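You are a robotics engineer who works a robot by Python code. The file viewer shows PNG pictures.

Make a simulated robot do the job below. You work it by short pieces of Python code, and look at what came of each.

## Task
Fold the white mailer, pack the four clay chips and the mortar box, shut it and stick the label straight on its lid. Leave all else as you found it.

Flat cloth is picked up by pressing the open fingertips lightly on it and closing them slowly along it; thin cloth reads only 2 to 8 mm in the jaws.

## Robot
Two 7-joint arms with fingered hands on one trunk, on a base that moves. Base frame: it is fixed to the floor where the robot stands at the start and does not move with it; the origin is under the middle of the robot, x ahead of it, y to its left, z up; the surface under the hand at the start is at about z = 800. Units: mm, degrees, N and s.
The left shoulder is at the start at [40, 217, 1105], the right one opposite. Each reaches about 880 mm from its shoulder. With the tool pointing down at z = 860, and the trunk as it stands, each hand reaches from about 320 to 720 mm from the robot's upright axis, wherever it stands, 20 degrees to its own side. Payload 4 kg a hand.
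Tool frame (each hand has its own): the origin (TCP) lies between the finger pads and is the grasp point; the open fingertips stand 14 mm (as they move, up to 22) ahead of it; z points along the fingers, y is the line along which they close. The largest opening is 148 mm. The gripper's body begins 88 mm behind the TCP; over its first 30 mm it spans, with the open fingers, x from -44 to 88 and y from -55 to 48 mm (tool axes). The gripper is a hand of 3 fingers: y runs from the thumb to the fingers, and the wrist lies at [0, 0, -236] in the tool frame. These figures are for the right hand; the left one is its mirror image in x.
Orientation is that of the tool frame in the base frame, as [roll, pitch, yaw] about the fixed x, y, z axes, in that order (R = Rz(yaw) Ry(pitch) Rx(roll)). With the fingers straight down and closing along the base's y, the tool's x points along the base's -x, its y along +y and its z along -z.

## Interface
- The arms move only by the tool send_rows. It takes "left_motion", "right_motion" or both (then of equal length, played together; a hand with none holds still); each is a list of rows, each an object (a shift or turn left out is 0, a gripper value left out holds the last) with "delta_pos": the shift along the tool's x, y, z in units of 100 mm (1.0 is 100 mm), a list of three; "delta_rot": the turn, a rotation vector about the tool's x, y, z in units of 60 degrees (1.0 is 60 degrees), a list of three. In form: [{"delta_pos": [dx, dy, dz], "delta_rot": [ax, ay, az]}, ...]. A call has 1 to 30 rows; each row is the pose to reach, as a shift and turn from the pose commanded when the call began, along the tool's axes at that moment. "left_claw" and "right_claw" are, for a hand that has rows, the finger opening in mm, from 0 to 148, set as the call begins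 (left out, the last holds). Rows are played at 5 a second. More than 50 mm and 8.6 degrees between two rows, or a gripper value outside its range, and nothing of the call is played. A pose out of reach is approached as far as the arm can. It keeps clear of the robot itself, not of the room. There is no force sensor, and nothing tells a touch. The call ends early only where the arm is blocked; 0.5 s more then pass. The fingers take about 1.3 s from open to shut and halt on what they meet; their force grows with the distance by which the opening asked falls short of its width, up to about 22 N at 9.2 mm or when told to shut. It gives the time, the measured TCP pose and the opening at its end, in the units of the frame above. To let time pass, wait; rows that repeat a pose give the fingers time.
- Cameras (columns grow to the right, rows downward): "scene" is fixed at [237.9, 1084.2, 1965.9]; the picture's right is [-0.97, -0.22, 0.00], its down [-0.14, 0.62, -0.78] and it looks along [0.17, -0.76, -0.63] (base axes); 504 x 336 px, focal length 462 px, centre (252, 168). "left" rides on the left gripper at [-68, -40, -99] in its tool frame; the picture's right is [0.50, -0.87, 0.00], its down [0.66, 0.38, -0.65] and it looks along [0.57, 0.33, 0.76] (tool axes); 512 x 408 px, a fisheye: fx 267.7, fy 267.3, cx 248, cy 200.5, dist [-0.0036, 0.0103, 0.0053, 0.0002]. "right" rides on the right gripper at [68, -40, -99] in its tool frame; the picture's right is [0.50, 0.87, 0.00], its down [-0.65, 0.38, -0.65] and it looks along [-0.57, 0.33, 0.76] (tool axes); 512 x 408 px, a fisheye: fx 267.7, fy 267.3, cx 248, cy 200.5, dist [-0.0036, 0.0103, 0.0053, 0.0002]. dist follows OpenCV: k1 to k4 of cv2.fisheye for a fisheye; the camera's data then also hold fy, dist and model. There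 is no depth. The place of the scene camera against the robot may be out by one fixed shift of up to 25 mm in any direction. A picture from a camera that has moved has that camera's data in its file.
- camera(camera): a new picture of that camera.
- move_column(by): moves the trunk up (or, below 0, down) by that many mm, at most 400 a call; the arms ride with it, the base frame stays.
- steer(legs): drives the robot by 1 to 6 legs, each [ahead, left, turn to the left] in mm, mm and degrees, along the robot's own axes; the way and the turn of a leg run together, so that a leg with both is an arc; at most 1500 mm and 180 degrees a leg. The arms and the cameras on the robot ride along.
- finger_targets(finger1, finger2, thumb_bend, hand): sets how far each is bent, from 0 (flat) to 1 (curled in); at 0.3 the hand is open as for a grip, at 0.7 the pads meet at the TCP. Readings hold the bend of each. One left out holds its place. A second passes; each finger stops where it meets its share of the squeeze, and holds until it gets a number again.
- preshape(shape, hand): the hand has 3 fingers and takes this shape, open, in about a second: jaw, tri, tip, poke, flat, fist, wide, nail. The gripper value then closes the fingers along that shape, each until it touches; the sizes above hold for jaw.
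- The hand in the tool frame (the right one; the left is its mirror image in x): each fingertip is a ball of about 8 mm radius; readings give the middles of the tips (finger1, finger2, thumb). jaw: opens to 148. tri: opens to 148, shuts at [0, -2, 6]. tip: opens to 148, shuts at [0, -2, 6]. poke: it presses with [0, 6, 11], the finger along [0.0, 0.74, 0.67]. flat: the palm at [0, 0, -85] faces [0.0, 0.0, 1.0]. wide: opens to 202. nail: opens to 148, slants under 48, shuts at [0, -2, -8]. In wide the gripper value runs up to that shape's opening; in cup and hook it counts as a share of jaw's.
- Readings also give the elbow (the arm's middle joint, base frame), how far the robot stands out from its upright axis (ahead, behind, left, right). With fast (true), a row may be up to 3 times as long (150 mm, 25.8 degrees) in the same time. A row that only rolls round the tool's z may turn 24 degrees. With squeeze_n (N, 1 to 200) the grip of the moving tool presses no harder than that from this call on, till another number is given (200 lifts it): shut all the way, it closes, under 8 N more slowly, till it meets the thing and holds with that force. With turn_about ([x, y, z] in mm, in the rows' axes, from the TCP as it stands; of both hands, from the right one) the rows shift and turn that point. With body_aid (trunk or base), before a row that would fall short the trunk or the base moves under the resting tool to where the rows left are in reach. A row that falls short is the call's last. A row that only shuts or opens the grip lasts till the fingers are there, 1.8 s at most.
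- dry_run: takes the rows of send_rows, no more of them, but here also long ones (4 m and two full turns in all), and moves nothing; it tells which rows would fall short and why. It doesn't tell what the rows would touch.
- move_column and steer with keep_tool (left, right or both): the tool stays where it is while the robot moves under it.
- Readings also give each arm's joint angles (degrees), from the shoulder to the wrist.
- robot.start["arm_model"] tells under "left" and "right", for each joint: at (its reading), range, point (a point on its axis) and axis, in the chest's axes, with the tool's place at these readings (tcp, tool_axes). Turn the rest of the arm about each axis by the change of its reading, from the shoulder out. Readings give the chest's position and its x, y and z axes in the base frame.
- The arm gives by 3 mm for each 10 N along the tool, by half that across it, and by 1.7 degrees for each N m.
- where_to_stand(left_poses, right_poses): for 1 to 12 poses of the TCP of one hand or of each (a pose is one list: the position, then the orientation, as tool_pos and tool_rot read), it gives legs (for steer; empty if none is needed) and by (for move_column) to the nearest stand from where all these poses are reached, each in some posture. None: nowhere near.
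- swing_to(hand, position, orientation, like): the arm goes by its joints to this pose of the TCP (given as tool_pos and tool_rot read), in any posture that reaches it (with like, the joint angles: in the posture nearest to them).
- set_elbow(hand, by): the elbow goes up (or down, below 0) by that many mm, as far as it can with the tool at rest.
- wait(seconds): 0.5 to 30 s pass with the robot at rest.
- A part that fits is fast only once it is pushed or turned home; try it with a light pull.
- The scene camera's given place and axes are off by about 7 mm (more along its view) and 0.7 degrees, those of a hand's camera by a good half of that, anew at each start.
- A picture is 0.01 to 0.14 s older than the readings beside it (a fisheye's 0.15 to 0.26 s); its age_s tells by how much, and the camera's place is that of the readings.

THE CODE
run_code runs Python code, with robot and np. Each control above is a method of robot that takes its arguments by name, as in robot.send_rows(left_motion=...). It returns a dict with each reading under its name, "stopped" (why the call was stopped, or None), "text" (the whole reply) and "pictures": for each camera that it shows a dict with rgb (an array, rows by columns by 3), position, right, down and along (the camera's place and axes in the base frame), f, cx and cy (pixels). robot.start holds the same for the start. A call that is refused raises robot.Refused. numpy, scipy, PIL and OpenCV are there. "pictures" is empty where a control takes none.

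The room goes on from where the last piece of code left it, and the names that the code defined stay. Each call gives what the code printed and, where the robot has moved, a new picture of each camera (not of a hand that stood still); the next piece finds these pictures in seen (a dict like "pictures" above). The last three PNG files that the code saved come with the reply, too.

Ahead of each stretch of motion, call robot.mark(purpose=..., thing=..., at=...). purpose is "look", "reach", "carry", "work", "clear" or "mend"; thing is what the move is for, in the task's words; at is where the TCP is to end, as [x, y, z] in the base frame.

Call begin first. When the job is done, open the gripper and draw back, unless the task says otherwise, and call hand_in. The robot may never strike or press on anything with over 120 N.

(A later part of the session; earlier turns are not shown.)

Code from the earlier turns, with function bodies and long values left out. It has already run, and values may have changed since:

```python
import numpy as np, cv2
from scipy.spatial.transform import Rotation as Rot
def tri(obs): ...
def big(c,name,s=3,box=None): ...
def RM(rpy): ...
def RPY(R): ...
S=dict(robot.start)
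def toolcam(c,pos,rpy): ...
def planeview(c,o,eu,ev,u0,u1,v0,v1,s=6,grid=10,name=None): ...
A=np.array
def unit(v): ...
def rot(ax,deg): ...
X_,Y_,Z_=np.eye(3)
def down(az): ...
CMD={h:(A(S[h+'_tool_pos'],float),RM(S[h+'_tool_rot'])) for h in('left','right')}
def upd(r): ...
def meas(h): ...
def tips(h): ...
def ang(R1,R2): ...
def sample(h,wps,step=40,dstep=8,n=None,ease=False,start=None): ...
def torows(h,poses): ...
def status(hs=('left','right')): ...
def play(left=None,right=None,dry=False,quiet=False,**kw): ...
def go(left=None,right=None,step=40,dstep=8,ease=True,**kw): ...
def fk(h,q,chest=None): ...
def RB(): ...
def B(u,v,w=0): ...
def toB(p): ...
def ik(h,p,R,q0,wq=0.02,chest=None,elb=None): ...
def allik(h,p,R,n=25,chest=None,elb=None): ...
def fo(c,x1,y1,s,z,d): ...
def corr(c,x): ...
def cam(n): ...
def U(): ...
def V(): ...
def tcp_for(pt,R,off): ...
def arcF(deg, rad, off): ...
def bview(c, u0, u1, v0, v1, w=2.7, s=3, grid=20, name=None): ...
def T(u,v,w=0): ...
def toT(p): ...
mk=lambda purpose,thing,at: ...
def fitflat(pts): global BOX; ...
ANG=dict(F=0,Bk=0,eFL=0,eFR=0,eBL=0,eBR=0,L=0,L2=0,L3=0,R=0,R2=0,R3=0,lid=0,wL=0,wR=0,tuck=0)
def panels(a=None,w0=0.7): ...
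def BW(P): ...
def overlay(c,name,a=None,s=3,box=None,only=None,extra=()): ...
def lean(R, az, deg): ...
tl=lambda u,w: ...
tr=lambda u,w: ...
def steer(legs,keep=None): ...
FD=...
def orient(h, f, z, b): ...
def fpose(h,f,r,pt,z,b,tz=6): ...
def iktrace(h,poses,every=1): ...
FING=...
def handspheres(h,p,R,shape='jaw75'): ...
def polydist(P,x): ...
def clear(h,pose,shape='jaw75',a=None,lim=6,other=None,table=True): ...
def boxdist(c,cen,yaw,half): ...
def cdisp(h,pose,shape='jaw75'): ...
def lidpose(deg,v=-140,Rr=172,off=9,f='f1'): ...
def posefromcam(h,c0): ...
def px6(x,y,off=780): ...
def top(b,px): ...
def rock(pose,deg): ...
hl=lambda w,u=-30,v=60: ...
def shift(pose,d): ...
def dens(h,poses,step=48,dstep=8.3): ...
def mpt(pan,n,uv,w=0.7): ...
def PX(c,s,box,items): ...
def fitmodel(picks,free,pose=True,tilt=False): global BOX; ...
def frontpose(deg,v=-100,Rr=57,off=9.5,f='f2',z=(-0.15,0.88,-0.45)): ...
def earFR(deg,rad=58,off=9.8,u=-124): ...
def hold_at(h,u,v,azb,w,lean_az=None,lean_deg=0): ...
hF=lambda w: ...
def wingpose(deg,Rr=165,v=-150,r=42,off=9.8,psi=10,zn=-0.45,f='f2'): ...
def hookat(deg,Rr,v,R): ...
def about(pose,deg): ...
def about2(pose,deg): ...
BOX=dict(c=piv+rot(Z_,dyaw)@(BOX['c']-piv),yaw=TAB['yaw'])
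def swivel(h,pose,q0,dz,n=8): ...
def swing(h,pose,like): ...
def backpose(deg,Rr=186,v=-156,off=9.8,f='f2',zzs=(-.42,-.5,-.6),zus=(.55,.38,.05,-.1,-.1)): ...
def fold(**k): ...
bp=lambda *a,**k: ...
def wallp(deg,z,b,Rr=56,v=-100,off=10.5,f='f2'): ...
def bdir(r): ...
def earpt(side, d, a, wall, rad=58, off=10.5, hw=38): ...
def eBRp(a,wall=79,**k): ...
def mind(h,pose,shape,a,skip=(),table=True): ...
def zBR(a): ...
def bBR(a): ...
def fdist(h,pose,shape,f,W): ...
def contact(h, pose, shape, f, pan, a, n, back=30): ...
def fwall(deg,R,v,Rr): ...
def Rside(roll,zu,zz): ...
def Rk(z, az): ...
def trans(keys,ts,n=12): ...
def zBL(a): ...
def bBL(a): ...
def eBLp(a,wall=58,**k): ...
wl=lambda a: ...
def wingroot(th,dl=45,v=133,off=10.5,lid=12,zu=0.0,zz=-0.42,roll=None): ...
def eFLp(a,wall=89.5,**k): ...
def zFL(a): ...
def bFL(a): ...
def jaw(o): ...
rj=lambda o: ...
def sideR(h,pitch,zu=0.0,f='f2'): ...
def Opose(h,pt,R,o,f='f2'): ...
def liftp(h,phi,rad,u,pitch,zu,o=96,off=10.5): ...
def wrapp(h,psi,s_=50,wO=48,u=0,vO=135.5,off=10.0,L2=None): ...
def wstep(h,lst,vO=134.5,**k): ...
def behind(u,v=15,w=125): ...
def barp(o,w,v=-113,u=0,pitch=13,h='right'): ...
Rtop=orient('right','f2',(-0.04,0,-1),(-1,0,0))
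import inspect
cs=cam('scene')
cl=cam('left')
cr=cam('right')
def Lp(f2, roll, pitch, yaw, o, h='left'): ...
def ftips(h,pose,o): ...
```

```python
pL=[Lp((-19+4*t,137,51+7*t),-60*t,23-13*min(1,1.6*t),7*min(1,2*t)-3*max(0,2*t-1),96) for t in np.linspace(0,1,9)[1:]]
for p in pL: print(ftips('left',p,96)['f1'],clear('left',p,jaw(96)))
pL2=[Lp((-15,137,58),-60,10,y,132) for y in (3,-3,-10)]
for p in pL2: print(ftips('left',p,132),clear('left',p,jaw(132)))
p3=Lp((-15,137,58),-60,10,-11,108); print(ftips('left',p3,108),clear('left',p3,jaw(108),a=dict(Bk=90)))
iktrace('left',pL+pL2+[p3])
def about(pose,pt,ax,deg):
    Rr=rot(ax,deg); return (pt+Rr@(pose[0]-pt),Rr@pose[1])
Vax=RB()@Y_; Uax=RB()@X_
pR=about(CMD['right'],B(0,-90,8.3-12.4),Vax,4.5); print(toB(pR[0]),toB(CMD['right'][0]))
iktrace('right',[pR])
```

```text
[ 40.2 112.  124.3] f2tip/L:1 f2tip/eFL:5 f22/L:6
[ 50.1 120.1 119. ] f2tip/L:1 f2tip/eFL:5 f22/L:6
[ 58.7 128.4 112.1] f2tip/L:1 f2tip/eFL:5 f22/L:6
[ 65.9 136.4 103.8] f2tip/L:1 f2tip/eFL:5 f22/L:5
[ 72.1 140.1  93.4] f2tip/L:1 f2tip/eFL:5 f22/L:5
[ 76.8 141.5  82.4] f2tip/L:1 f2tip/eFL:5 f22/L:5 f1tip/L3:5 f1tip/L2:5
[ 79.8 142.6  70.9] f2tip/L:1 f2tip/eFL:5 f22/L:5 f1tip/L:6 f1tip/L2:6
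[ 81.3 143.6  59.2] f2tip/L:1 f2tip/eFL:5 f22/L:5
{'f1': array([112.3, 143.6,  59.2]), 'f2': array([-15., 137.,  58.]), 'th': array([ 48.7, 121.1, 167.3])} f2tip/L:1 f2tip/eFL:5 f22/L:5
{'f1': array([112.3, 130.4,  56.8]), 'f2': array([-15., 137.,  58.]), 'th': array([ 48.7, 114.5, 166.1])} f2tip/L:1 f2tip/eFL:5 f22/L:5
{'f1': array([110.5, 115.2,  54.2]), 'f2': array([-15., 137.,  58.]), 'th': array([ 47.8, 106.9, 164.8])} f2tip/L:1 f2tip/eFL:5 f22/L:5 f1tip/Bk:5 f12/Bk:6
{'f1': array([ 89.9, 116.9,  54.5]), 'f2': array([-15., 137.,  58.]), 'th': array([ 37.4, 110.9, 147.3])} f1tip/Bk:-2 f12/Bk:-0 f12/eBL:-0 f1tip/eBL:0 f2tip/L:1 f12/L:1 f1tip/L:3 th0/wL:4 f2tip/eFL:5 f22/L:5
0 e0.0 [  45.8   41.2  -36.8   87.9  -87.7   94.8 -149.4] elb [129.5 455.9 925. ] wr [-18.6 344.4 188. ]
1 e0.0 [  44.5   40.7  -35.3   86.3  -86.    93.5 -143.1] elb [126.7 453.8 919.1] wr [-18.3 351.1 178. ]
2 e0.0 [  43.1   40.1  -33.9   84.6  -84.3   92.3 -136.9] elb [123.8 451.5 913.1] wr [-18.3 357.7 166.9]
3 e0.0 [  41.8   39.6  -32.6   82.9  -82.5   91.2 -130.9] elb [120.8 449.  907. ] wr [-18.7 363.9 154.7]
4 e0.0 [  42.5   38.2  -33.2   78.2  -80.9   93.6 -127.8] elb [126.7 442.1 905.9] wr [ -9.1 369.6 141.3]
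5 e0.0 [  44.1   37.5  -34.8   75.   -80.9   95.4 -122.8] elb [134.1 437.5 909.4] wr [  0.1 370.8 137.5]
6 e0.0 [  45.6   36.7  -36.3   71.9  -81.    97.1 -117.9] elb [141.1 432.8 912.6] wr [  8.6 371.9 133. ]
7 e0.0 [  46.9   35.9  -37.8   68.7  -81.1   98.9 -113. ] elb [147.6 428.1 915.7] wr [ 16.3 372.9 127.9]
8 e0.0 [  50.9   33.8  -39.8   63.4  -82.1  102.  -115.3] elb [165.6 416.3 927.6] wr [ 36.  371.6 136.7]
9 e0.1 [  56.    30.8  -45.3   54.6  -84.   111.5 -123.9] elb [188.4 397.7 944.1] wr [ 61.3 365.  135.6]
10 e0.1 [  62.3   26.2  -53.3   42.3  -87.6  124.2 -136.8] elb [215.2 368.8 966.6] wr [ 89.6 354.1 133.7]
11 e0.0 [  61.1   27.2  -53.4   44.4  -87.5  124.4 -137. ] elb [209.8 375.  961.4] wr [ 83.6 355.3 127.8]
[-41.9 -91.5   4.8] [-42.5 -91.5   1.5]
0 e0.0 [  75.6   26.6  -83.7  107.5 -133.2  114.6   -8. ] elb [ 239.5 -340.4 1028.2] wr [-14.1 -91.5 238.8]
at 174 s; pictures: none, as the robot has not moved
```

```python
a90=dict(Bk=90,F=88,L=90)
for u2 in (-22,-28):
  for o in (70,85):
    print('u',u2,'o',o)
    for t in np.linspace(1,0,7):
        p=Lp((u2,134,50+6*t),-60*t,16-6*min(1,1.6*t),9*min(1,2*t),o)
        c=clear('left',p,jaw(o),a=a90,lim=5); c=' '.join(x for x in c.split() if not x.startswith('f2'))
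        print('  %.2f'%t,ftips('left',p,o)['f1'],c)
for psi,wO in [(70,44),(90,40),(110,38),(130,36),(150,33),(165,29),(180,26)]:
    for s_ in (40,):
        p,o,pt=wrapp('left',psi,s_,wO,-22,133)
        c=clear('left',p,jaw(o),a={**a90,'L2':psi/2,'L3':psi/2},lim=5)
        print(psi,'o %.0f pitch %.0f'%(o,pt),ftips('left',p,o),c)
print(robot.start['arm_model']['left'])
```

```text
u -22 o 70
  1.00 [ 51.2 145.4  58. ] 
  0.83 [ 50.1 143.   69.7] 
  0.67 [ 46.8 140.3  80.9] 
  0.50 [ 41.4 136.7  91.3] 
  0.33 [ 34.5 129.2  99.8] 
  0.17 [ 25.6 122.3 106.6] 
  0.00 [ 15.1 116.3 111.7] 
u -22 o 85
  1.00 [ 64.  147.4  58.4] 
  0.83 [ 62.6 144.6  72.2] 
  0.67 [ 58.8 141.4  85.5] 
  0.50 [ 52.4 137.1  98. ] 
  0.33 [ 44.3 128.4 108.1] 
  0.17 [ 33.9 120.3 116.3] 
  0.00 [ 21.5 113.2 122.4] 
u -28 o 70
  1.00 [ 45.2 145.4  58. ] 
  0.83 [ 44.1 143.   69.7] 
  0.67 [ 40.8 140.3  80.9] 
  0.50 [ 35.4 136.7  91.3] 
  0.33 [ 28.5 129.2  99.8] 
  0.17 [ 19.6 122.3 106.6] 
  0.00 [  9.1 116.3 111.7] 
u -28 o 85
  1.00 [ 58.  147.4  58.4] 
  0.83 [ 56.6 144.6  72.2] 
  0.67 [ 52.8 141.4  85.5] 
  0.50 [ 46.4 137.1  98. ] 
  0.33 [ 38.3 128.4 108.1] 
  0.17 [ 27.9 120.3 116.3] 
  0.00 [ 15.5 113.2 122.4] 
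70 o 83 pitch 39 {'f1': array([ 20.8,  86.8, 102. ]), 'f2': array([-22., 133.,  44.]), 'th': array([-64.8,  86.8, 102. ])} f2tip/L:-2 f1tip/L3:0 thtip/L3:0 f2tip/eFL:1 f22/L:3 f12/L3:5 th2/L3:5
90 o 80 pitch 48 {'f1': array([19.3, 80.1, 88.1]), 'f2': array([-22., 133.,  40.]), 'th': array([-63.3,  80. ,  88.2])} f2tip/L:-2 f1tip/L3:0 thtip/L3:0 f2tip/eFL:1 f22/L:3 f12/L3:4 th2/L3:4
110 o 71 pitch 57 {'f1': array([15.5, 78.3, 72.9]), 'f2': array([-22., 133.,  38.]), 'th': array([-59.5,  78.3,  72.9])} f2tip/L:-2 f1tip/L3:0 thtip/L3:0 f2tip/eFL:1 f22/L:3 f12/L3:4 th2/L3:4
130 o 59 pitch 67 {'f1': array([10.3, 81.6, 58.1]), 'f2': array([-22., 133.,  36.]), 'th': array([-54.3,  81.6,  58.1])} f2tip/L:-2 f1tip/L3:0 thtip/L3:0 f2tip/eFL:1 f22/L:3 f12/L3:3 th2/L3:3
150 o 44 pitch 74 {'f1': array([ 4.1, 89.6, 45.4]), 'f2': array([-22., 133.,  33.]), 'th': array([-48.1,  89.6,  45.4])} f2tip/L:-2 f1tip/L3:0 thtip/L3:0 f2tip/eFL:1 f22/L:2 f12/L3:3 th2/L3:3 f22/eFL:5
165 o 32 pitch 75 {'f1': array([-1.2, 98. , 38.1]), 'f2': array([-22., 133.,  29.]), 'th': array([-42.8,  98. ,  38.1])} f2tip/L:-2 f1tip/L3:0 thtip/L3:0 f2tip/eFL:1 f12/L3:2 th2/L3:2 f22/L:3
180 o 19 pitch 74 {'f1': array([ -7. , 108. ,  33.2]), 'f2': array([-22., 133.,  26.]), 'th': array([-37. , 108. ,  33.2])} f2tip/L:-1 f1tip/L3:0 thtip/L3:0 f12/L3:1 th2/L3:1 f2tip/eFL:1 f11/L3:2 th1/L3:2 f22/L:3 f11/L2:4 th1/L2:4
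{'at': [105.09, 9.62, -87.05, 93.42, -113.62, 115.89, -43.83], 'range': [[-66.0, 170.0], [-23.0, 147.0], [-147.0, 147.0], [2.0, 144.0], [-164.0, 164.0], [-164.0, 164.0], [-172.0, 172.0]], 'point': [[34.6, 147.4, 0.9], [34.6, 217.5, 0.8], [138.7, 235.8, 29.4], [386.2, 249.1, 99.1], [423.0, 164.1, 114.1], [440.1, -23.5, 129.0], [440.6, -23.5, 74.0]], 'axis': [[0.0, -1.0, 0.0009], [-0.2651, 0.0008, 0.9642], [-0.9507, -0.1674, -0.2612], [0.273, -0.0516, -0.9606], [-0.0903, 0.9928, -0.079], [0.62, 0.6004, 0.5051], [-0.0088, 0.0009, 1.0]], 'slides': [False, False, False, False, False, False, False], 'tcp': [442.2, -23.7, -106.7], 'tool_axes': [[-1.0, -0.0005, -0.0089], [-0.0005, 1.0, -0.0009], [0.0088, -0.0009, -1.0]]}
at 174 s; pictures: none, as the robot has not moved
```

```python
pL=[Lp((-19-3*t,137,51+7*t),-60*t,23-13*min(1,1.6*t),7*min(1,2*t)-3*max(0,2*t-1),96) for t in np.linspace(0,1,9)[1:]]
pL2=[Lp((-22,137,58),-60,10,y,140) for y in (3,-3,-9.5)]
print(ftips('left',pL2[-1],140),clear('left',pL2[-1],jaw(140)))
rowsL=dens('left',pL); rowsR=sample('right',[pR],n=len(rowsL))
r=robot.dry_run(left_motion=torows('left',dens('left',pL+pL2)))
print(r['text'])
if 'short' not in r['text'].lower() or 'no row' in r['text'].lower():
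    mk('work','white mailer: hold front and back wall upright',pL2[-1][0])
    play(rowsL,rowsR)
    print('L',toB(tips('left')),'R',toB(tips('right')))
```

```text
{'f1': array([110.5, 115.2,  54.1]), 'f2': array([-22., 137.,  58.]), 'th': array([ 44.3, 105.9, 170.7])} f2tip/L:1 f2tip/eFL:5 f22/L:5 f1tip/Bk:6 f12/Bk:6 f12/eBL:6
every row is in reach
left fingertips at the last pose, as now bent (base frame): [[454.0, 117.0, 867.0], [363.0, 148.0, 868.0], [406.0, 118.0, 951.0]]
["left joints allow a turn about the tool's z of: [60.0, -290.0]", "right joints allow a turn about the tool's z of: [200.0, -180.0]"]
left pos [393.6 151.3 886.3] err [-0.6  0.2 -0.8] angerr 0.3 open 96.0 bend [0.44, 0.44, 0.44] q [44.8, 37.5, -36.1, 73.3, -80.8, 97.6, -110.9] elb [142.1, 432.5, 906.6]
right pos [292.3 -62.6 817.9] err [ 3.   4.9 13.1] angerr 2.6 open 129.1 bend [0.28, 0.3, 0.3] q [77.6, 26.3, -83.6, 110.8, -134.4, 115.5, -5.1] elb [246.5, -340.3, 1036.7]
L [[ 73.7 144.   58.7]
 [-21.9 137.1  57.2]
 [ 25.2 126.  141.1]] R [[   0.4 -159.5    8.1]
 [-121.2  -86.    18.2]
 [   0.7  -15.     8.4]]
at 177 s; pictures: scene, right, left
```

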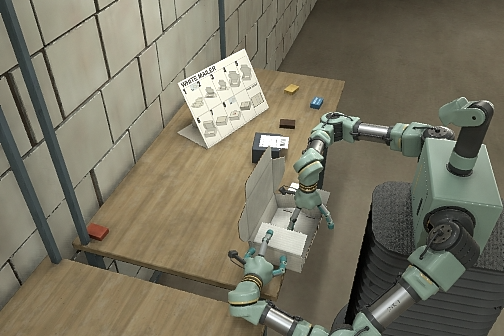

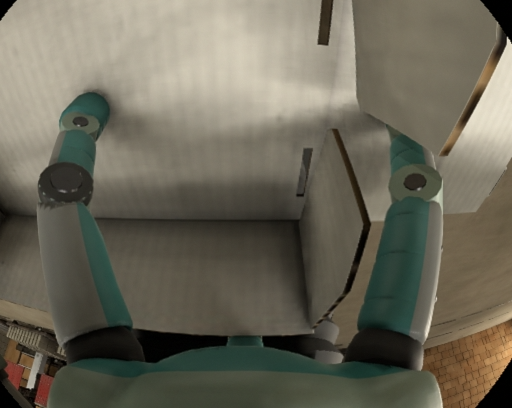

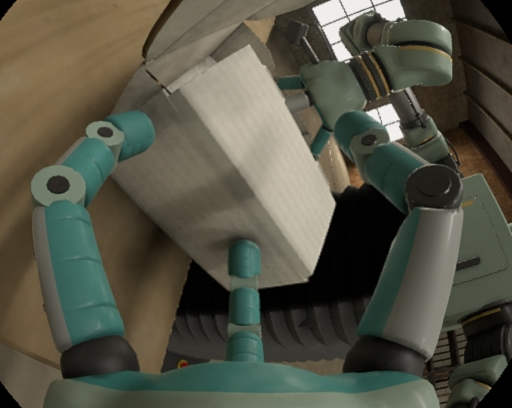

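```python
cl=cam('left'); cr=cam('right')
overlay(cl,'l.png',a=dict(F=87),s=3,box=(60,0,400,320)); overlay(cr,'r.png',a=dict(F=87),s=3,box=(200,60,512,380)); big(cl,'l2.png',5,box=(100,10,300,170))
```

```text
at 177 s; pictures: l.png, r.png, l2.png
```

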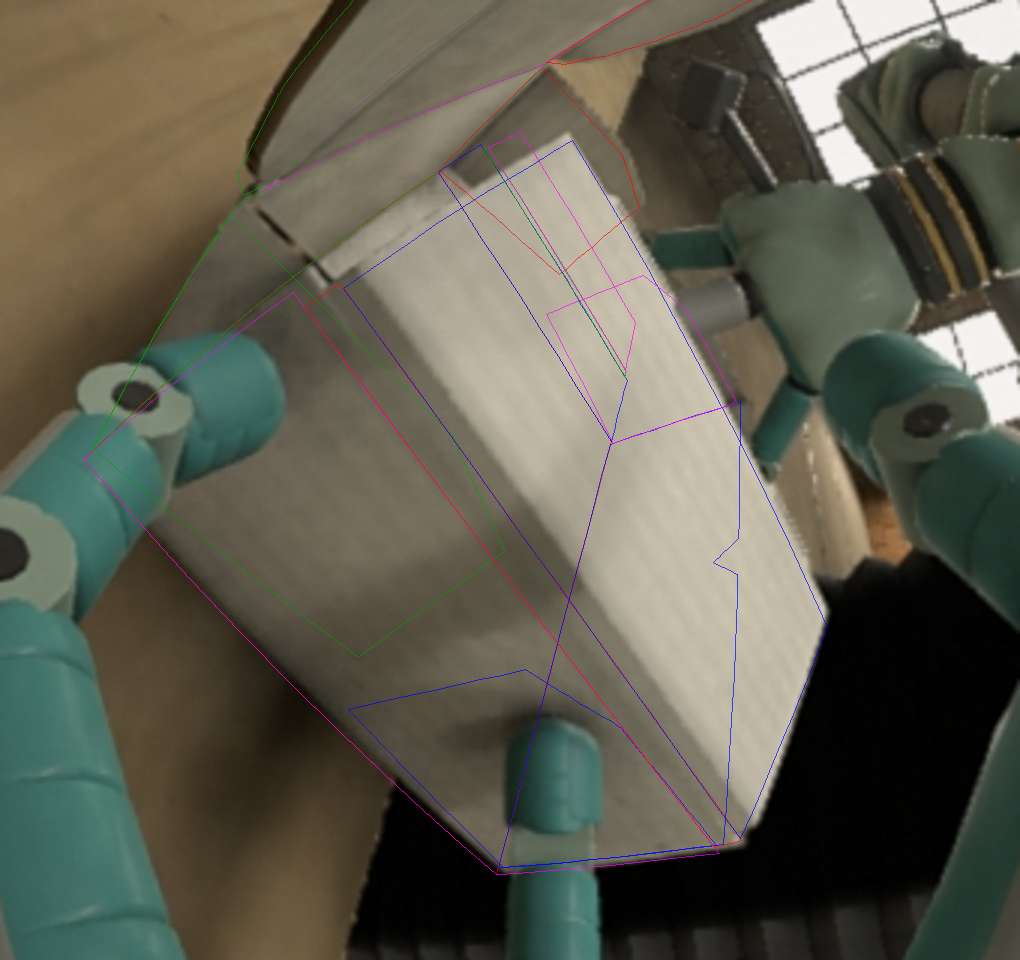

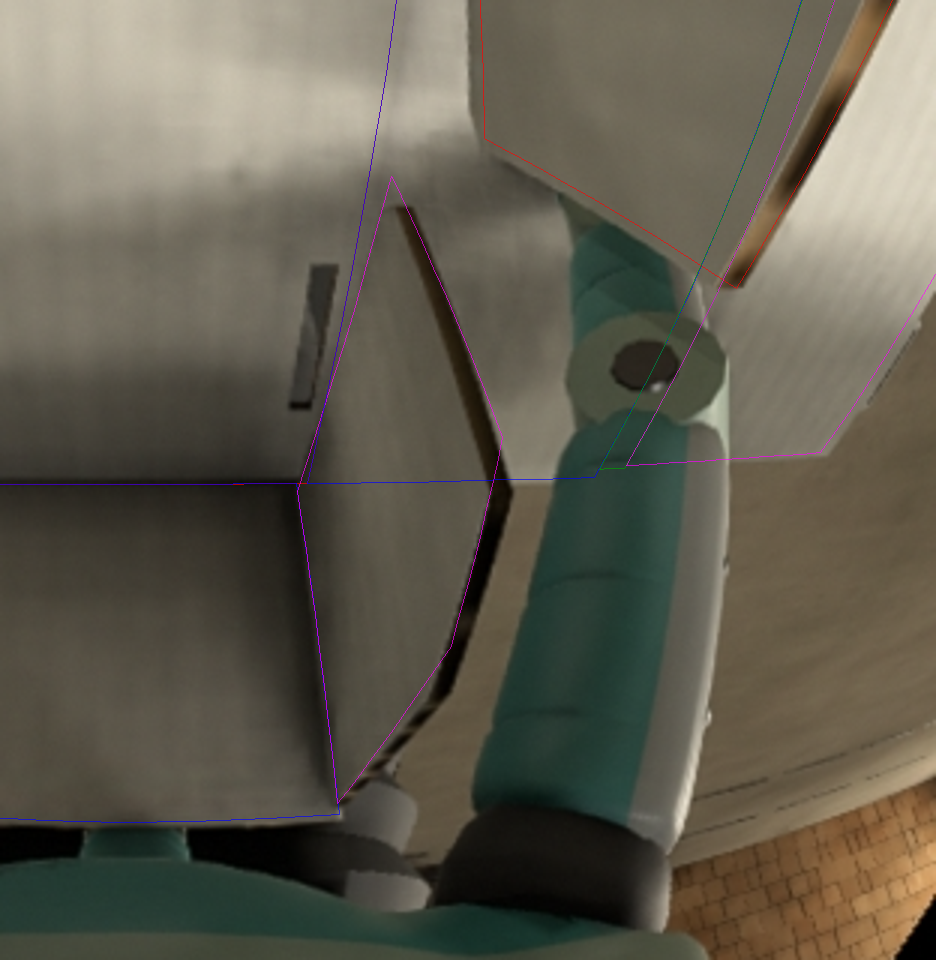

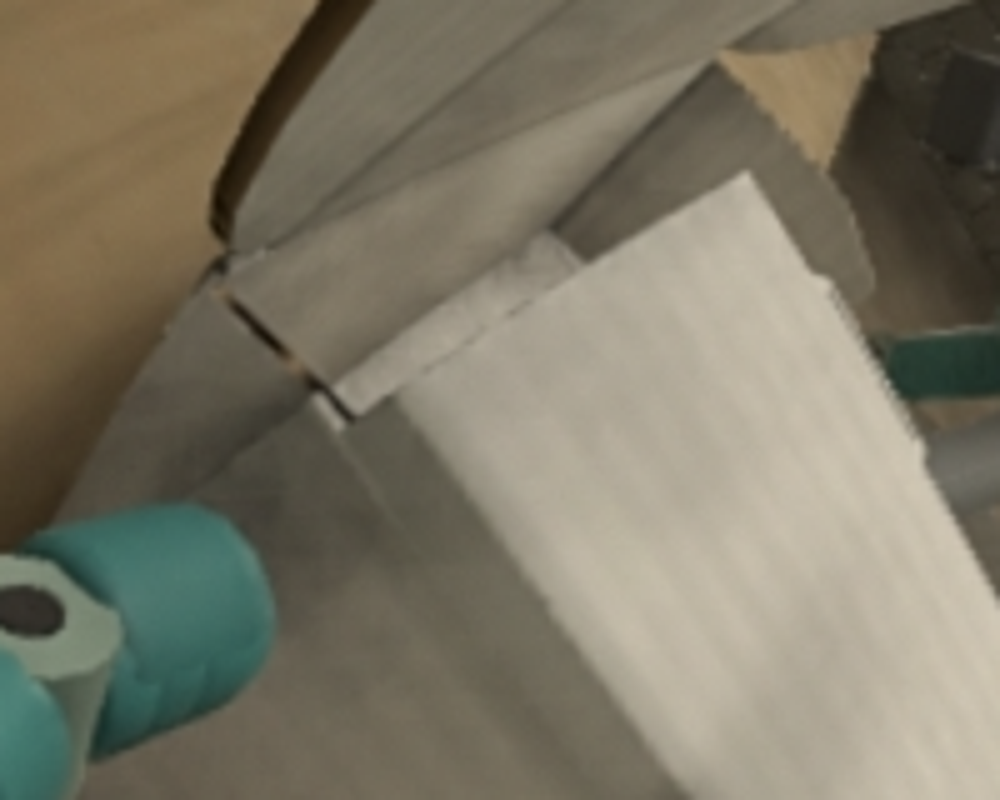

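```python
pR=about(CMD['right'],B(0,-90,8.3-12.4),Vax,1.5)
rowsL=dens('left',pL2); print(len(rowsL))
play(rowsL,sample('right',[pR],n=len(rowsL)),left_claw=140)
print('L',toB(tips('left')),'R',toB(tips('right')))
ANG.update(F=88,L2=12,L3=55)
cl=cam('left'); overlay(cl,'l.png',s=2)
```

```text
3
["left joints allow a turn about the tool's z of: [40.0, -300.0]", "right joints allow a turn about the tool's z of: [200.0, -180.0]"]
left pos [409.1 133.3 896. ] err [-1.7  1.4  0.7] angerr 0.4 open 143.8 bend [0.32, 0.25, 0.31] q [59.8, 29.1, -50.3, 50.3, -85.6, 119.8, -130.9] elb [207.9, 384.9, 956.3]
right pos [292.6 -64.  818.8] err [ 3.1  3.5 12.9] angerr 2.8 open 129.1 bend [0.28, 0.3, 0.3] q [77.7, 26.2, -83.3, 109.6, -133.1, 115.7, -6.3] elb [248.0, -338.0, 1035.8]
L [[108.5 116.8  54.8]
 [-31.4 142.   53.5]
 [ 41.6 106.6 172. ]] R [[  -0.3 -159.9    8.2]
 [-120.7  -87.7   21. ]
 [   0.7  -16.2    8.2]]
at 178 s; pictures: scene, left, l.png
```

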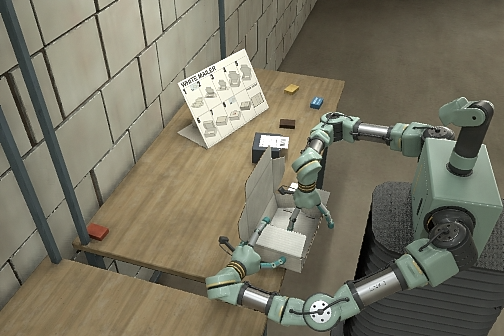

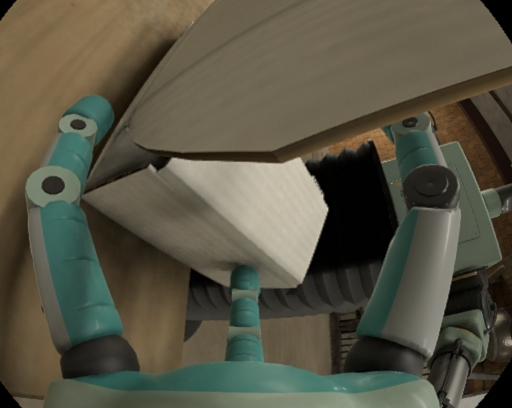

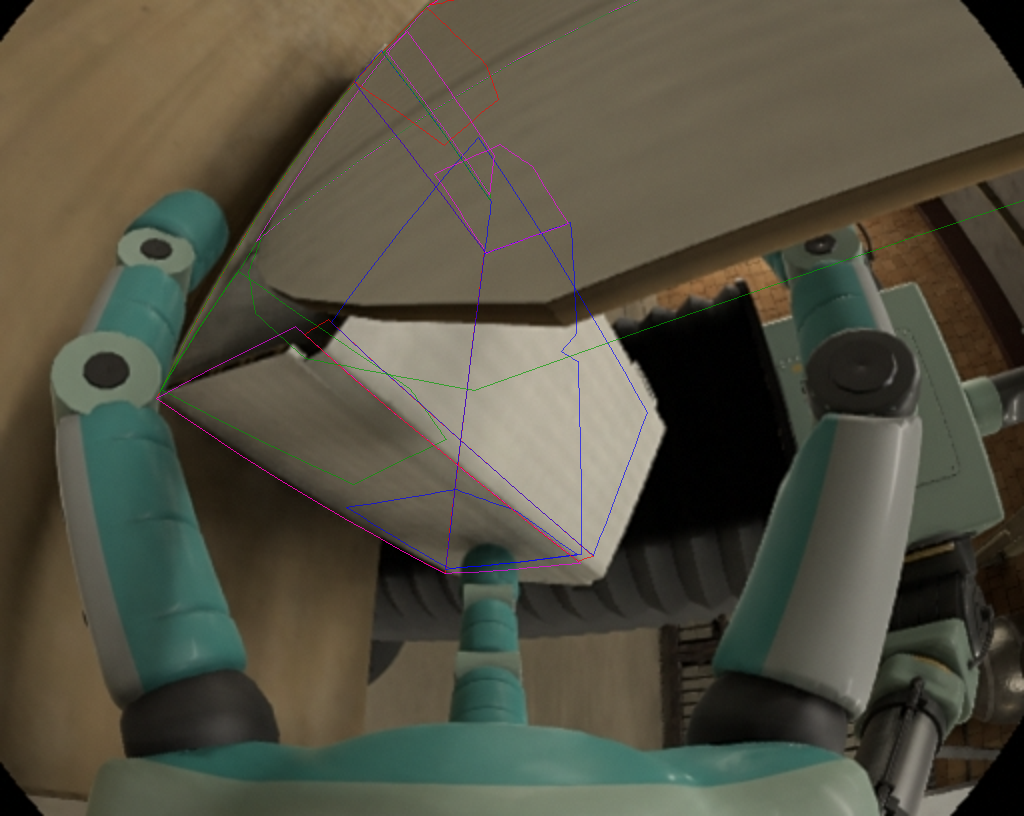

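```python
p3=Lp((-22,136.5,58),-60,10,-11,116); print(ftips('left',p3,116))
play(sample('left',[p3],n=2),left_claw=116)
print('L',toB(tips('left')),'R',toB(tips('right')))
ANG.update(Bk=89,wL=-3)
cl=cam('left'); overlay(cl,'l.png',s=2); cr=cam('right'); overlay(cr,'r.png',s=2)
```

```text
{'f1': array([ 89.6, 115.1,  54.2]), 'f2': array([-22. , 136.5,  58. ]), 'th': array([ 33.8, 108.7, 153.1])}
["left joints allow a turn about the tool's z of: [40.0, -310.0]"]
left pos [399.  133.8 890. ] err [-1.8 -0.6  0.5] angerr 0.5 open 123.8 bend [0.34, 0.38, 0.37] q [59.0, 29.5, -51.2, 51.2, -85.7, 120.9, -132.2] elb [204.2, 385.0, 953.5]
L [[ 96.8 113.5  50.2]
 [-24.2 136.3  58.1]
 [ 31.4 107.5 157.5]] R [[  -0.3 -159.9    8.2]
 [-120.7  -87.7   21. ]
 [   0.7  -16.2    8.2]]
at 180 s; pictures: scene, left, l.png, r.png
```

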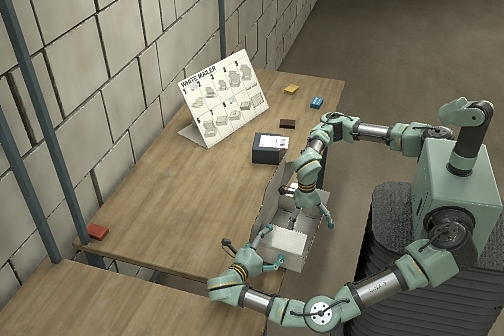

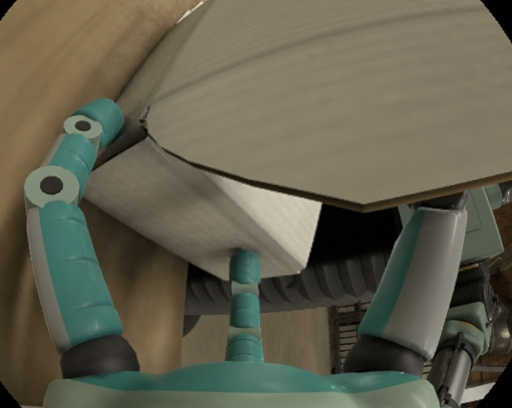

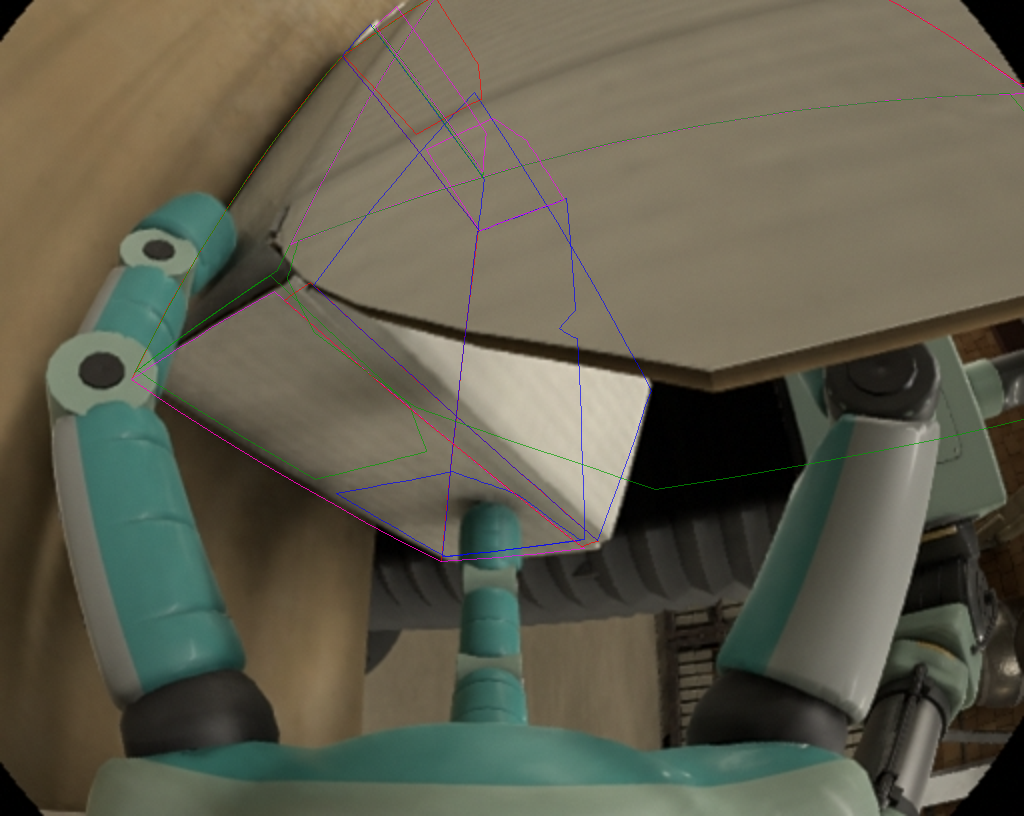

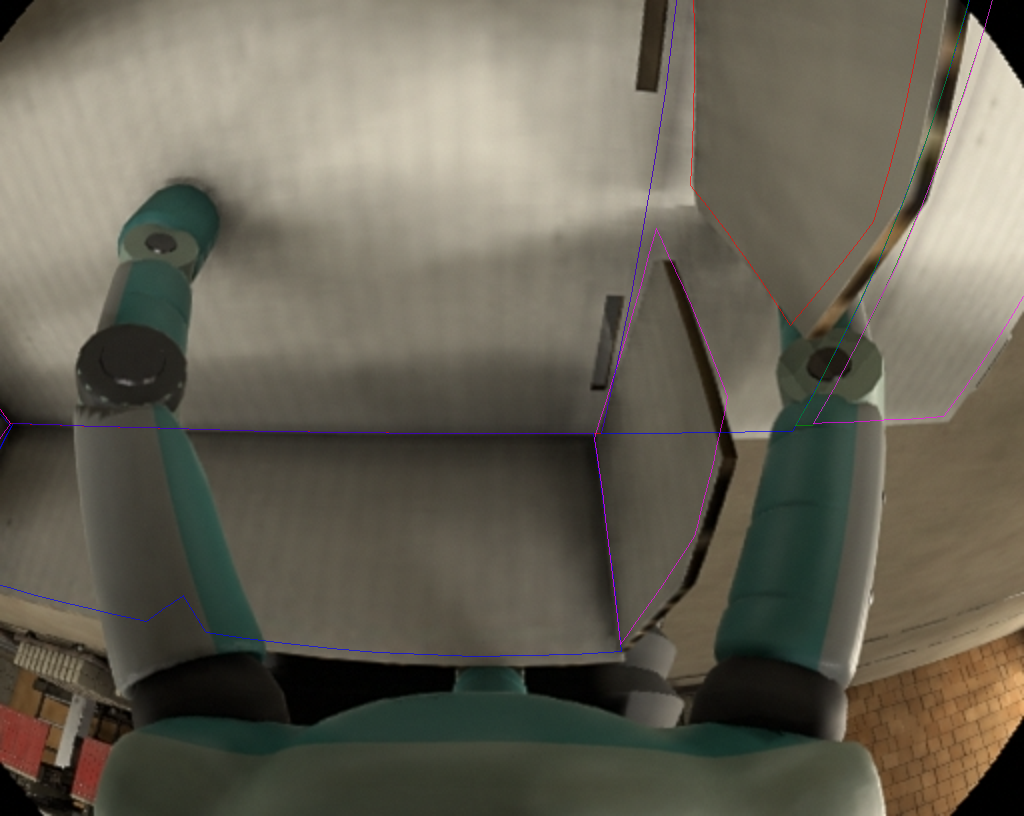

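```python
p4=Lp((-22,128.5,58),-60,10,-7.5,116); print(ftips('left',p4,116))
play(sample('left',[p4],n=2))
print('L',toB(tips('left')),'R',toB(tips('right')), 'err box',(meas('left')[0]-CMD['left'][0])@RB())
ANG.update(Bk=90,L=90.5,wL=-8)
cl=cam('left'); overlay(cl,'l.png',s=2); cr=cam('right'); big(cr,'r.png',2)
```

```text
{'f1': array([ 90.7, 113.9,  55.4]), 'f2': array([-22. , 128.5,  58. ]), 'th': array([ 34.4, 104.1, 153.7])}
["left joints allow a turn about the tool's z of: [40.0, -300.0]"]
left pos [400.  130.1 891.2] err [-0.2  0.3  1.1] angerr 0.5 open 121.4 bend [0.38, 0.34, 0.37] q [56.0, 31.1, -47.2, 57.5, -84.1, 114.0, -124.9] elb [191.0, 397.1, 940.8]
L [[ 91.9 114.3  56.7]
 [-28.6 133.2  54.3]
 [ 33.8 103.9 155.2]] R [[   0.7 -160.1    7.9]
 [-121.2  -87.7   21.1]
 [   0.1  -16.     8.6]] err box [-0.2  0.2  1.1]
at 181 s; pictures: scene, left, l.png, r.png
```

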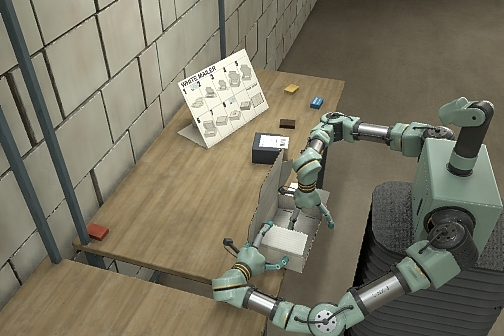

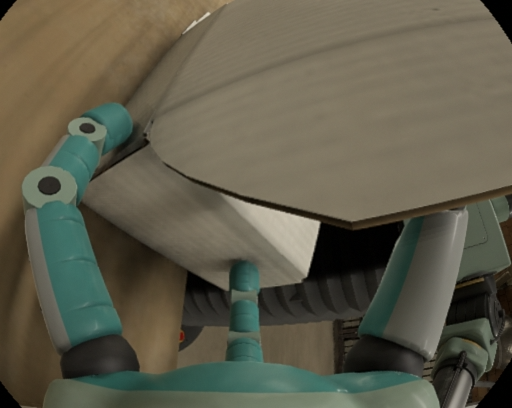

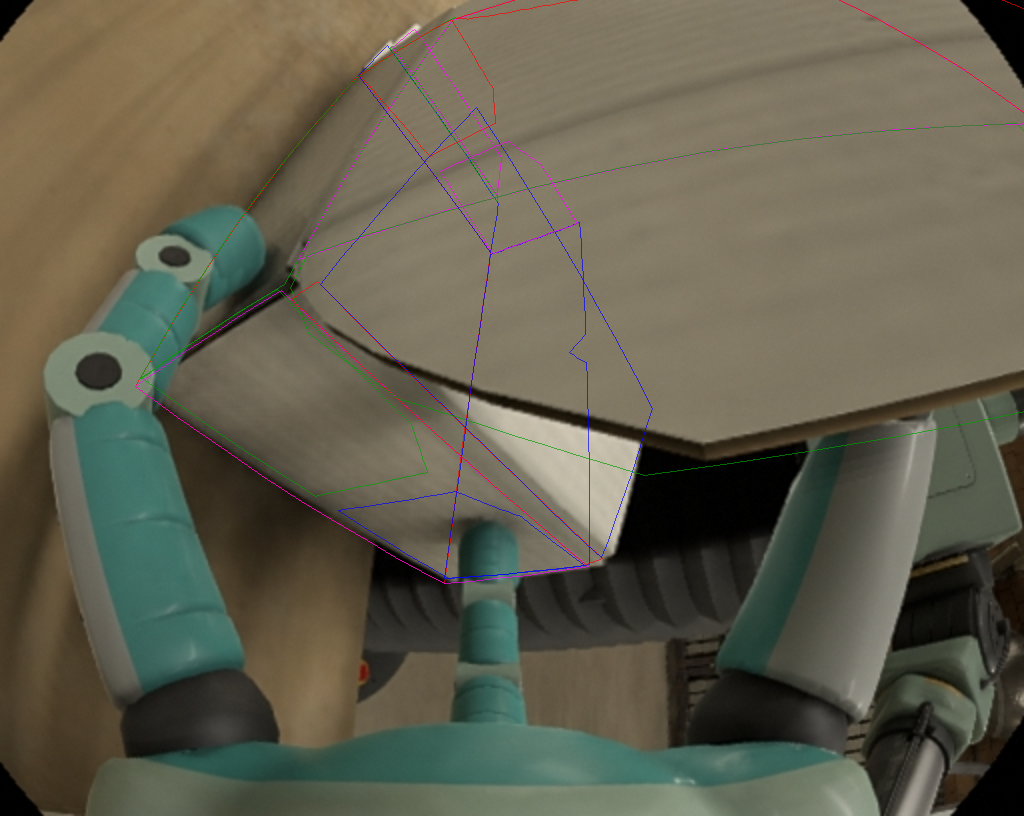

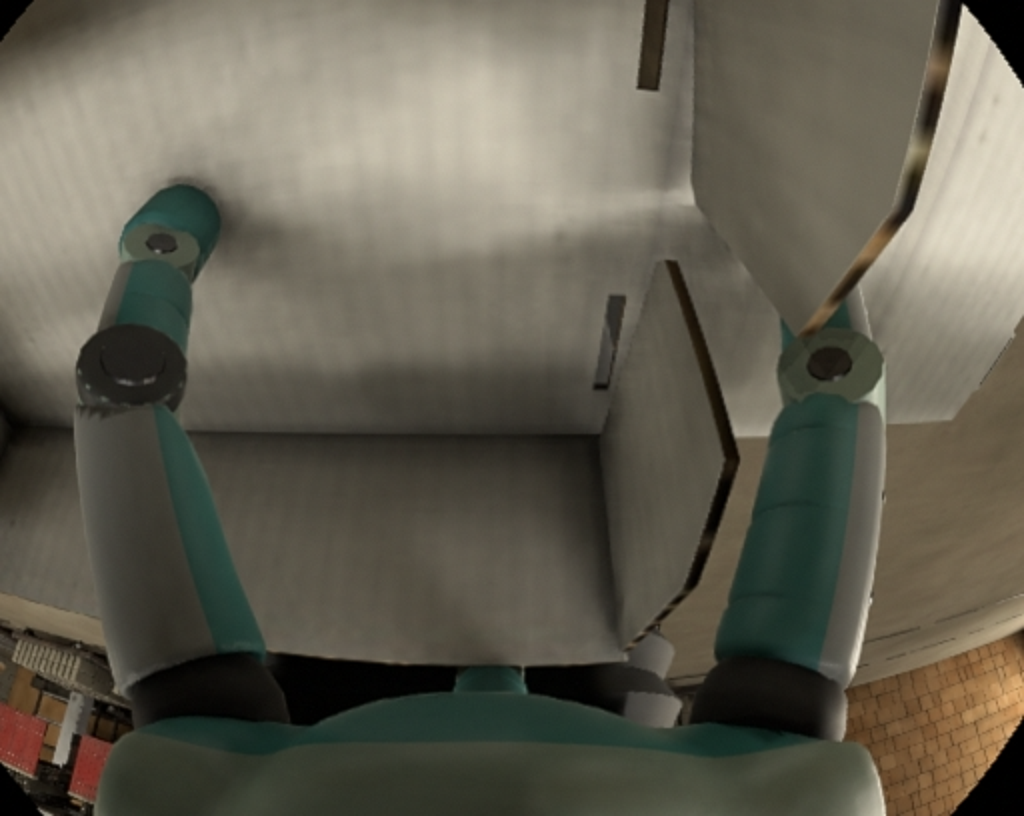

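```python
print(S['text'])
print([k for k in S])
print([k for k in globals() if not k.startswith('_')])
```

```text
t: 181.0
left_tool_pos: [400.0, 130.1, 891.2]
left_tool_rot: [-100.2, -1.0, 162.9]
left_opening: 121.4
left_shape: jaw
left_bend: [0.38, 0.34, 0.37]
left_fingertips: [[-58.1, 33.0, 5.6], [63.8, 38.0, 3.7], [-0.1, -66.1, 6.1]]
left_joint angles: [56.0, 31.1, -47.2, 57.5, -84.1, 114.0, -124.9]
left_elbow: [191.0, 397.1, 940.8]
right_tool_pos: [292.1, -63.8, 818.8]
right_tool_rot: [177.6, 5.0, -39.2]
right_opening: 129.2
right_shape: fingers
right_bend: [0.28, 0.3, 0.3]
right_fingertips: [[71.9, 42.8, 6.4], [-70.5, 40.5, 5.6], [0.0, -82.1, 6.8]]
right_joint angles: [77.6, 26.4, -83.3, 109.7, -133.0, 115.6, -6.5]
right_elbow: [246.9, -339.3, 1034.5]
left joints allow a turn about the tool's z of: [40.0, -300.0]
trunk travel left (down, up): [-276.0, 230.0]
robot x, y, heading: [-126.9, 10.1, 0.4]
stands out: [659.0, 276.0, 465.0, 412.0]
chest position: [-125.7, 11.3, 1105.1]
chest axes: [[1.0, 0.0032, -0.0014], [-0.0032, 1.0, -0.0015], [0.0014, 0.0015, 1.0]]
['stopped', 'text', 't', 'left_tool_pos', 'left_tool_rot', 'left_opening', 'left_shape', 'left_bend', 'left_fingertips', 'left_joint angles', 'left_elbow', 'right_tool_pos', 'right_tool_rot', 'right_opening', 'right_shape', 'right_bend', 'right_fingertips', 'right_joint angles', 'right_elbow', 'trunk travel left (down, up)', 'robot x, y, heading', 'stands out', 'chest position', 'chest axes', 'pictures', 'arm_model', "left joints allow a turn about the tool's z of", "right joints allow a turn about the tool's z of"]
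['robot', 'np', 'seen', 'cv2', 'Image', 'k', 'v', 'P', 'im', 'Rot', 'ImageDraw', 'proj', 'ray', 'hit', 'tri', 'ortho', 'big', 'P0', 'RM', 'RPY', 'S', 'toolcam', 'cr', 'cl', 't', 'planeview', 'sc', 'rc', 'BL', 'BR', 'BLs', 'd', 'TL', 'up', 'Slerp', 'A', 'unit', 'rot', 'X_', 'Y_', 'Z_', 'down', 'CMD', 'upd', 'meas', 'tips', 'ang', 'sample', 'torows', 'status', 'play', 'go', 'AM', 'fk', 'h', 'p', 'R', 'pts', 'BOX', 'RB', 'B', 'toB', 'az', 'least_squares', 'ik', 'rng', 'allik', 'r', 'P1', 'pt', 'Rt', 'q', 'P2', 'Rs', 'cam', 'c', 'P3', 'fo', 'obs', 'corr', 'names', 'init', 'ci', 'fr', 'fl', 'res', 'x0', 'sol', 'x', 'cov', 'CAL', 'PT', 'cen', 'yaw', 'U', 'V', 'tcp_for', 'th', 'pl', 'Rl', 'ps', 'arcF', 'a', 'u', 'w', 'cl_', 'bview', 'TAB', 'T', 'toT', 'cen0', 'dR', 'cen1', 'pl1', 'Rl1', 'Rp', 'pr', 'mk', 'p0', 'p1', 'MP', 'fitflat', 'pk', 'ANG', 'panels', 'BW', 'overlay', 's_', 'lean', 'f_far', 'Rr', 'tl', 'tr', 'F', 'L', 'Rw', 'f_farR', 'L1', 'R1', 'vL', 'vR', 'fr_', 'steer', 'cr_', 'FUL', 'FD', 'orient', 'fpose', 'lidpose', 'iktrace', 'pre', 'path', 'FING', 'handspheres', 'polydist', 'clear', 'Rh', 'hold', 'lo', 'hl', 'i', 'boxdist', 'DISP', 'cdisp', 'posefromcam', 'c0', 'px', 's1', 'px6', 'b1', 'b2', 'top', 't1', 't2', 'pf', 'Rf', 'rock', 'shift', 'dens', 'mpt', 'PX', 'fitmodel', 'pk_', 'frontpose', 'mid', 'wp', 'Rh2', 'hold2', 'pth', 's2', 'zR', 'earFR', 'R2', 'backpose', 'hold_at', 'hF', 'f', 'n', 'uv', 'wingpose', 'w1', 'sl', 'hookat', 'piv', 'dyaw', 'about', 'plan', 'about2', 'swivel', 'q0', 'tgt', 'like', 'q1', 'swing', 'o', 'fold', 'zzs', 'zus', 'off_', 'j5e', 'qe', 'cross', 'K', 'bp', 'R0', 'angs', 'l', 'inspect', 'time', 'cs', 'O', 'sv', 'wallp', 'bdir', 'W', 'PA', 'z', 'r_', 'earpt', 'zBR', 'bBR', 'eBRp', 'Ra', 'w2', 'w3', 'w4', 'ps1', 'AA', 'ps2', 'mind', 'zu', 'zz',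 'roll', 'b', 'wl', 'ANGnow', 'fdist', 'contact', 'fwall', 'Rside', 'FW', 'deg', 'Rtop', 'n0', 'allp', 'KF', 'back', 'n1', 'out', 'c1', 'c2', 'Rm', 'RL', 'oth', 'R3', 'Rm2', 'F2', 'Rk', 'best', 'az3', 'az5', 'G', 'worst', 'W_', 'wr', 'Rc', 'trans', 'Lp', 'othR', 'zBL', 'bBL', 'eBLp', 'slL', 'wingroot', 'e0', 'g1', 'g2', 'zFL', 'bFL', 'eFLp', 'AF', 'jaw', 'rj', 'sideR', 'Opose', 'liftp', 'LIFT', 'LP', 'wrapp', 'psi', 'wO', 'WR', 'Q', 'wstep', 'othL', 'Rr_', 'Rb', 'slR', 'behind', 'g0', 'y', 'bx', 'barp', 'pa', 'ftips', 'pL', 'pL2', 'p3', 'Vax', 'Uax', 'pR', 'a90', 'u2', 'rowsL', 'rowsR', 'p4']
at 181 s; pictures: none, as the robot has not moved
```

```python
p5=Lp((-25,124.5,58),-60,10,-4,118); print(ftips('left',p5,118))
play(sample('left',[p5],n=2),squeeze_n=200)
print('L',toB(tips('left')),'R',toB(tips('right')), 'err box',(meas('left')[0]-CMD['left'][0])@RB(), np.degrees(Rot.from_matrix(meas('left')[1]@CMD['left'][1].T).as_rotvec())@RB())
cl=cam('left'); overlay(cl,'l.png',s=2); cr=cam('right'); big(cr,'r.png',2)
```

```text
{'f1': array([ 90.2, 116.6,  56.6]), 'f2': array([-25. , 124.5,  58. ]), 'th': array([ 32.6, 103.2, 155.8])}
["left joints allow a turn about the tool's z of: [50.0, -290.0]"]
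left pos [396.6 134.3 890.5] err [-1.4  4.8 -0.7] angerr 1.2 open 120.7 bend [0.37, 0.36, 0.37] q [53.1, 33.0, -44.2, 63.3, -83.1, 108.6, -119.6] elb [178.7, 409.0, 931.0]
L [[ 91.8 120.1  56.1]
 [-30.  132.3  55.3]
 [ 29.9 106.9 154.3]] R [[   0.9 -160.     8. ]
 [-121.   -87.6   21.1]
 [  -0.1  -16.8    8.6]] err box [-2.1  4.5 -0.7] [ 0.7 -0.3 -0.9]
at 183 s; pictures: scene, left, l.png, r.png
```

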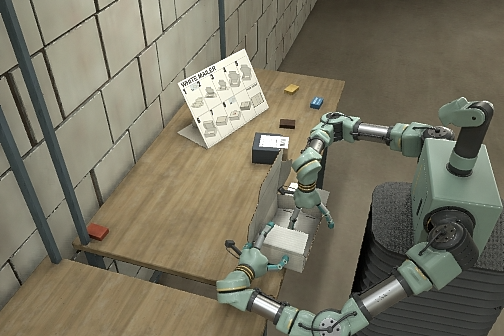

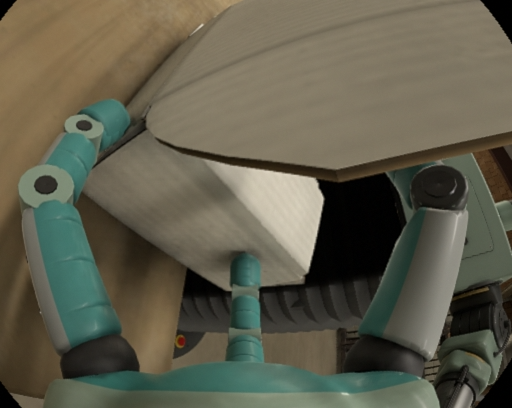

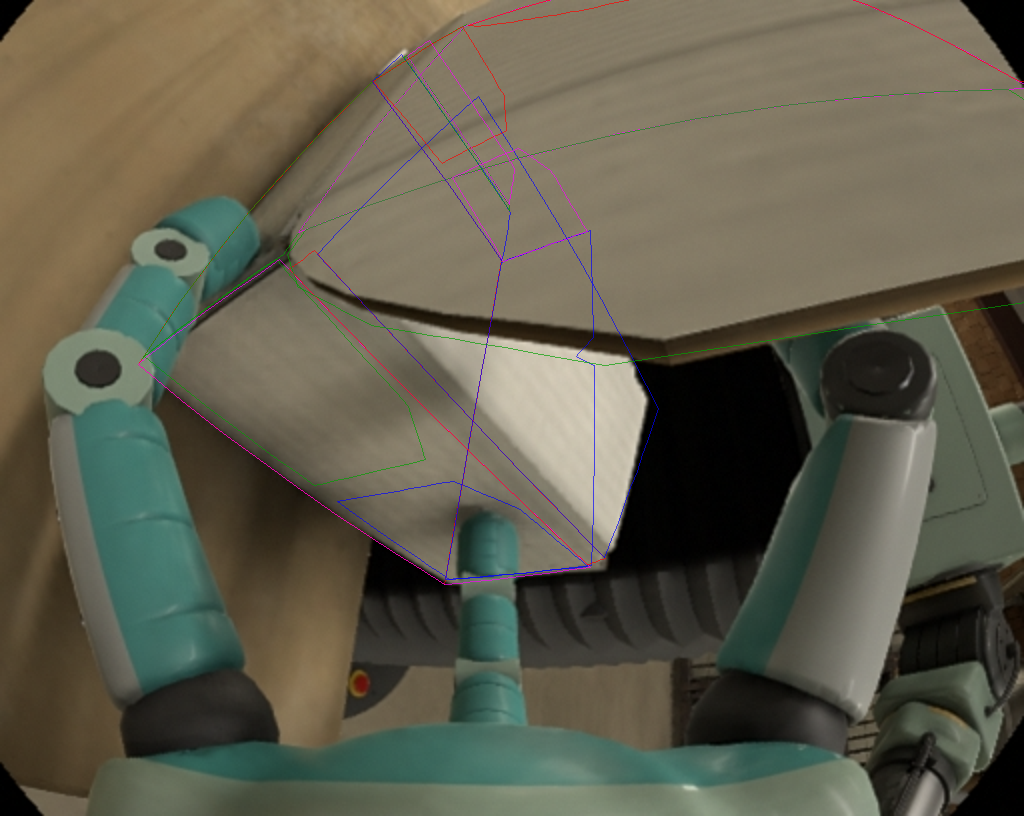

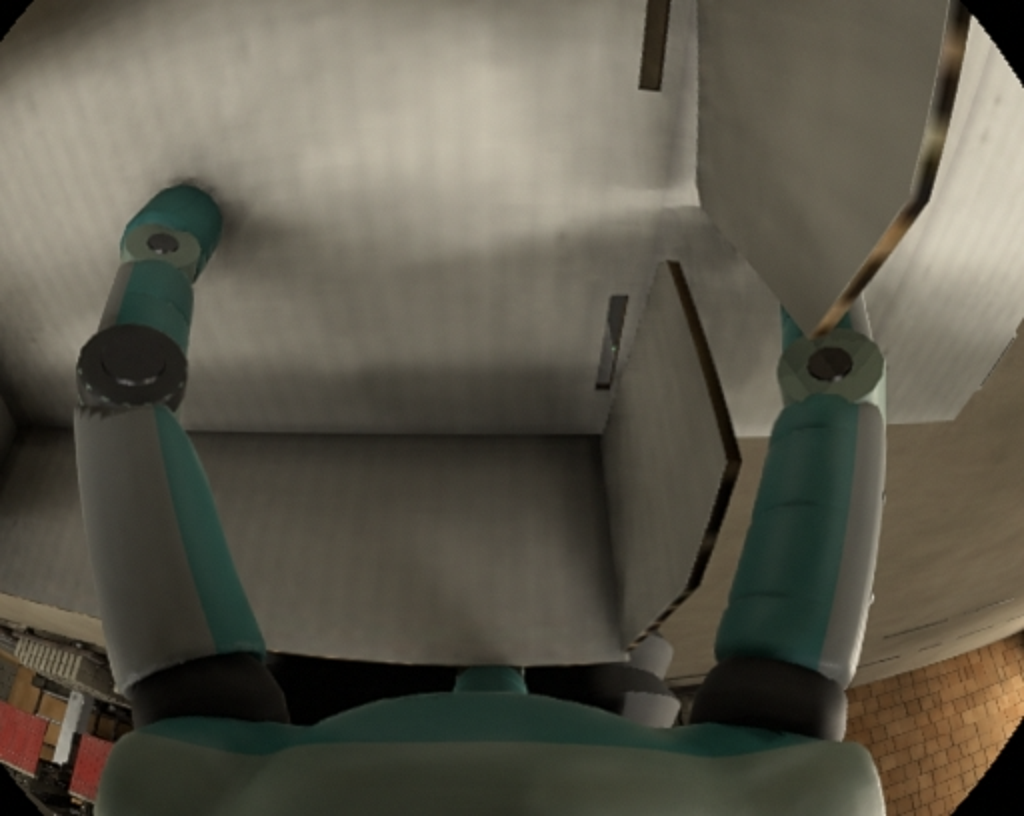

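```python
p6=[Lp((-27,124.0,57.5),-60,10,y,118) for y in (2,8)]
print(ftips('left',p6[-1],118))
play(dens('left',p6))
def rep(h='left'):
    print(h,'tips',np.round(toB(tips(h)),1).tolist(),'err box',np.round((meas(h)[0]-CMD[h][0])@RB(),1), np.round(np.degrees(Rot.from_matrix(meas(h)[1]@CMD[h][1].T).as_rotvec())@RB(),1),'open',S[h+'_opening'],S[h+'_bend'])
rep(); rep('right')
cl=cam('left'); overlay(cl,'l.png',s=2); cr=cam('right'); big(cr,'r.png',2)
```

```text
{'f1': array([ 87.3, 139.8,  60.3]), 'f2': array([-27. , 124. ,  57.5]), 'th': array([ 30.2, 114.6, 157.3])}
["left joints allow a turn about the tool's z of: [60.0, -330.0]"]
left pos [393.9 146.9 893.7] err [-2.3  5.6  1. ] angerr 1.1 open 107.1 bend [0.42, 0.43, 0.4] q [42.9, 38.5, -34.4, 78.7, -80.2, 91.3, -104.9] elb [131.6, 441.5, 902.1]
left tips [[79.3, 142.5, 63.6], [-20.8, 130.8, 59.1], [26.5, 119.0, 157.6]] err box [-3.2  5.2  1. ] [ 0.6 -0.2 -0.9] open 107.1 [0.42, 0.43, 0.4]
right tips [[1.7, -163.0, 8.0], [-119.2, -87.4, 20.8], [2.6, -16.6, 8.9]] err box [ 3.9  3.4 12.5] [ 0.6 -2.6 -0.4] open 130.3 [0.27, 0.3, 0.3]
at 186 s; pictures: scene, left, l.png, r.png
```

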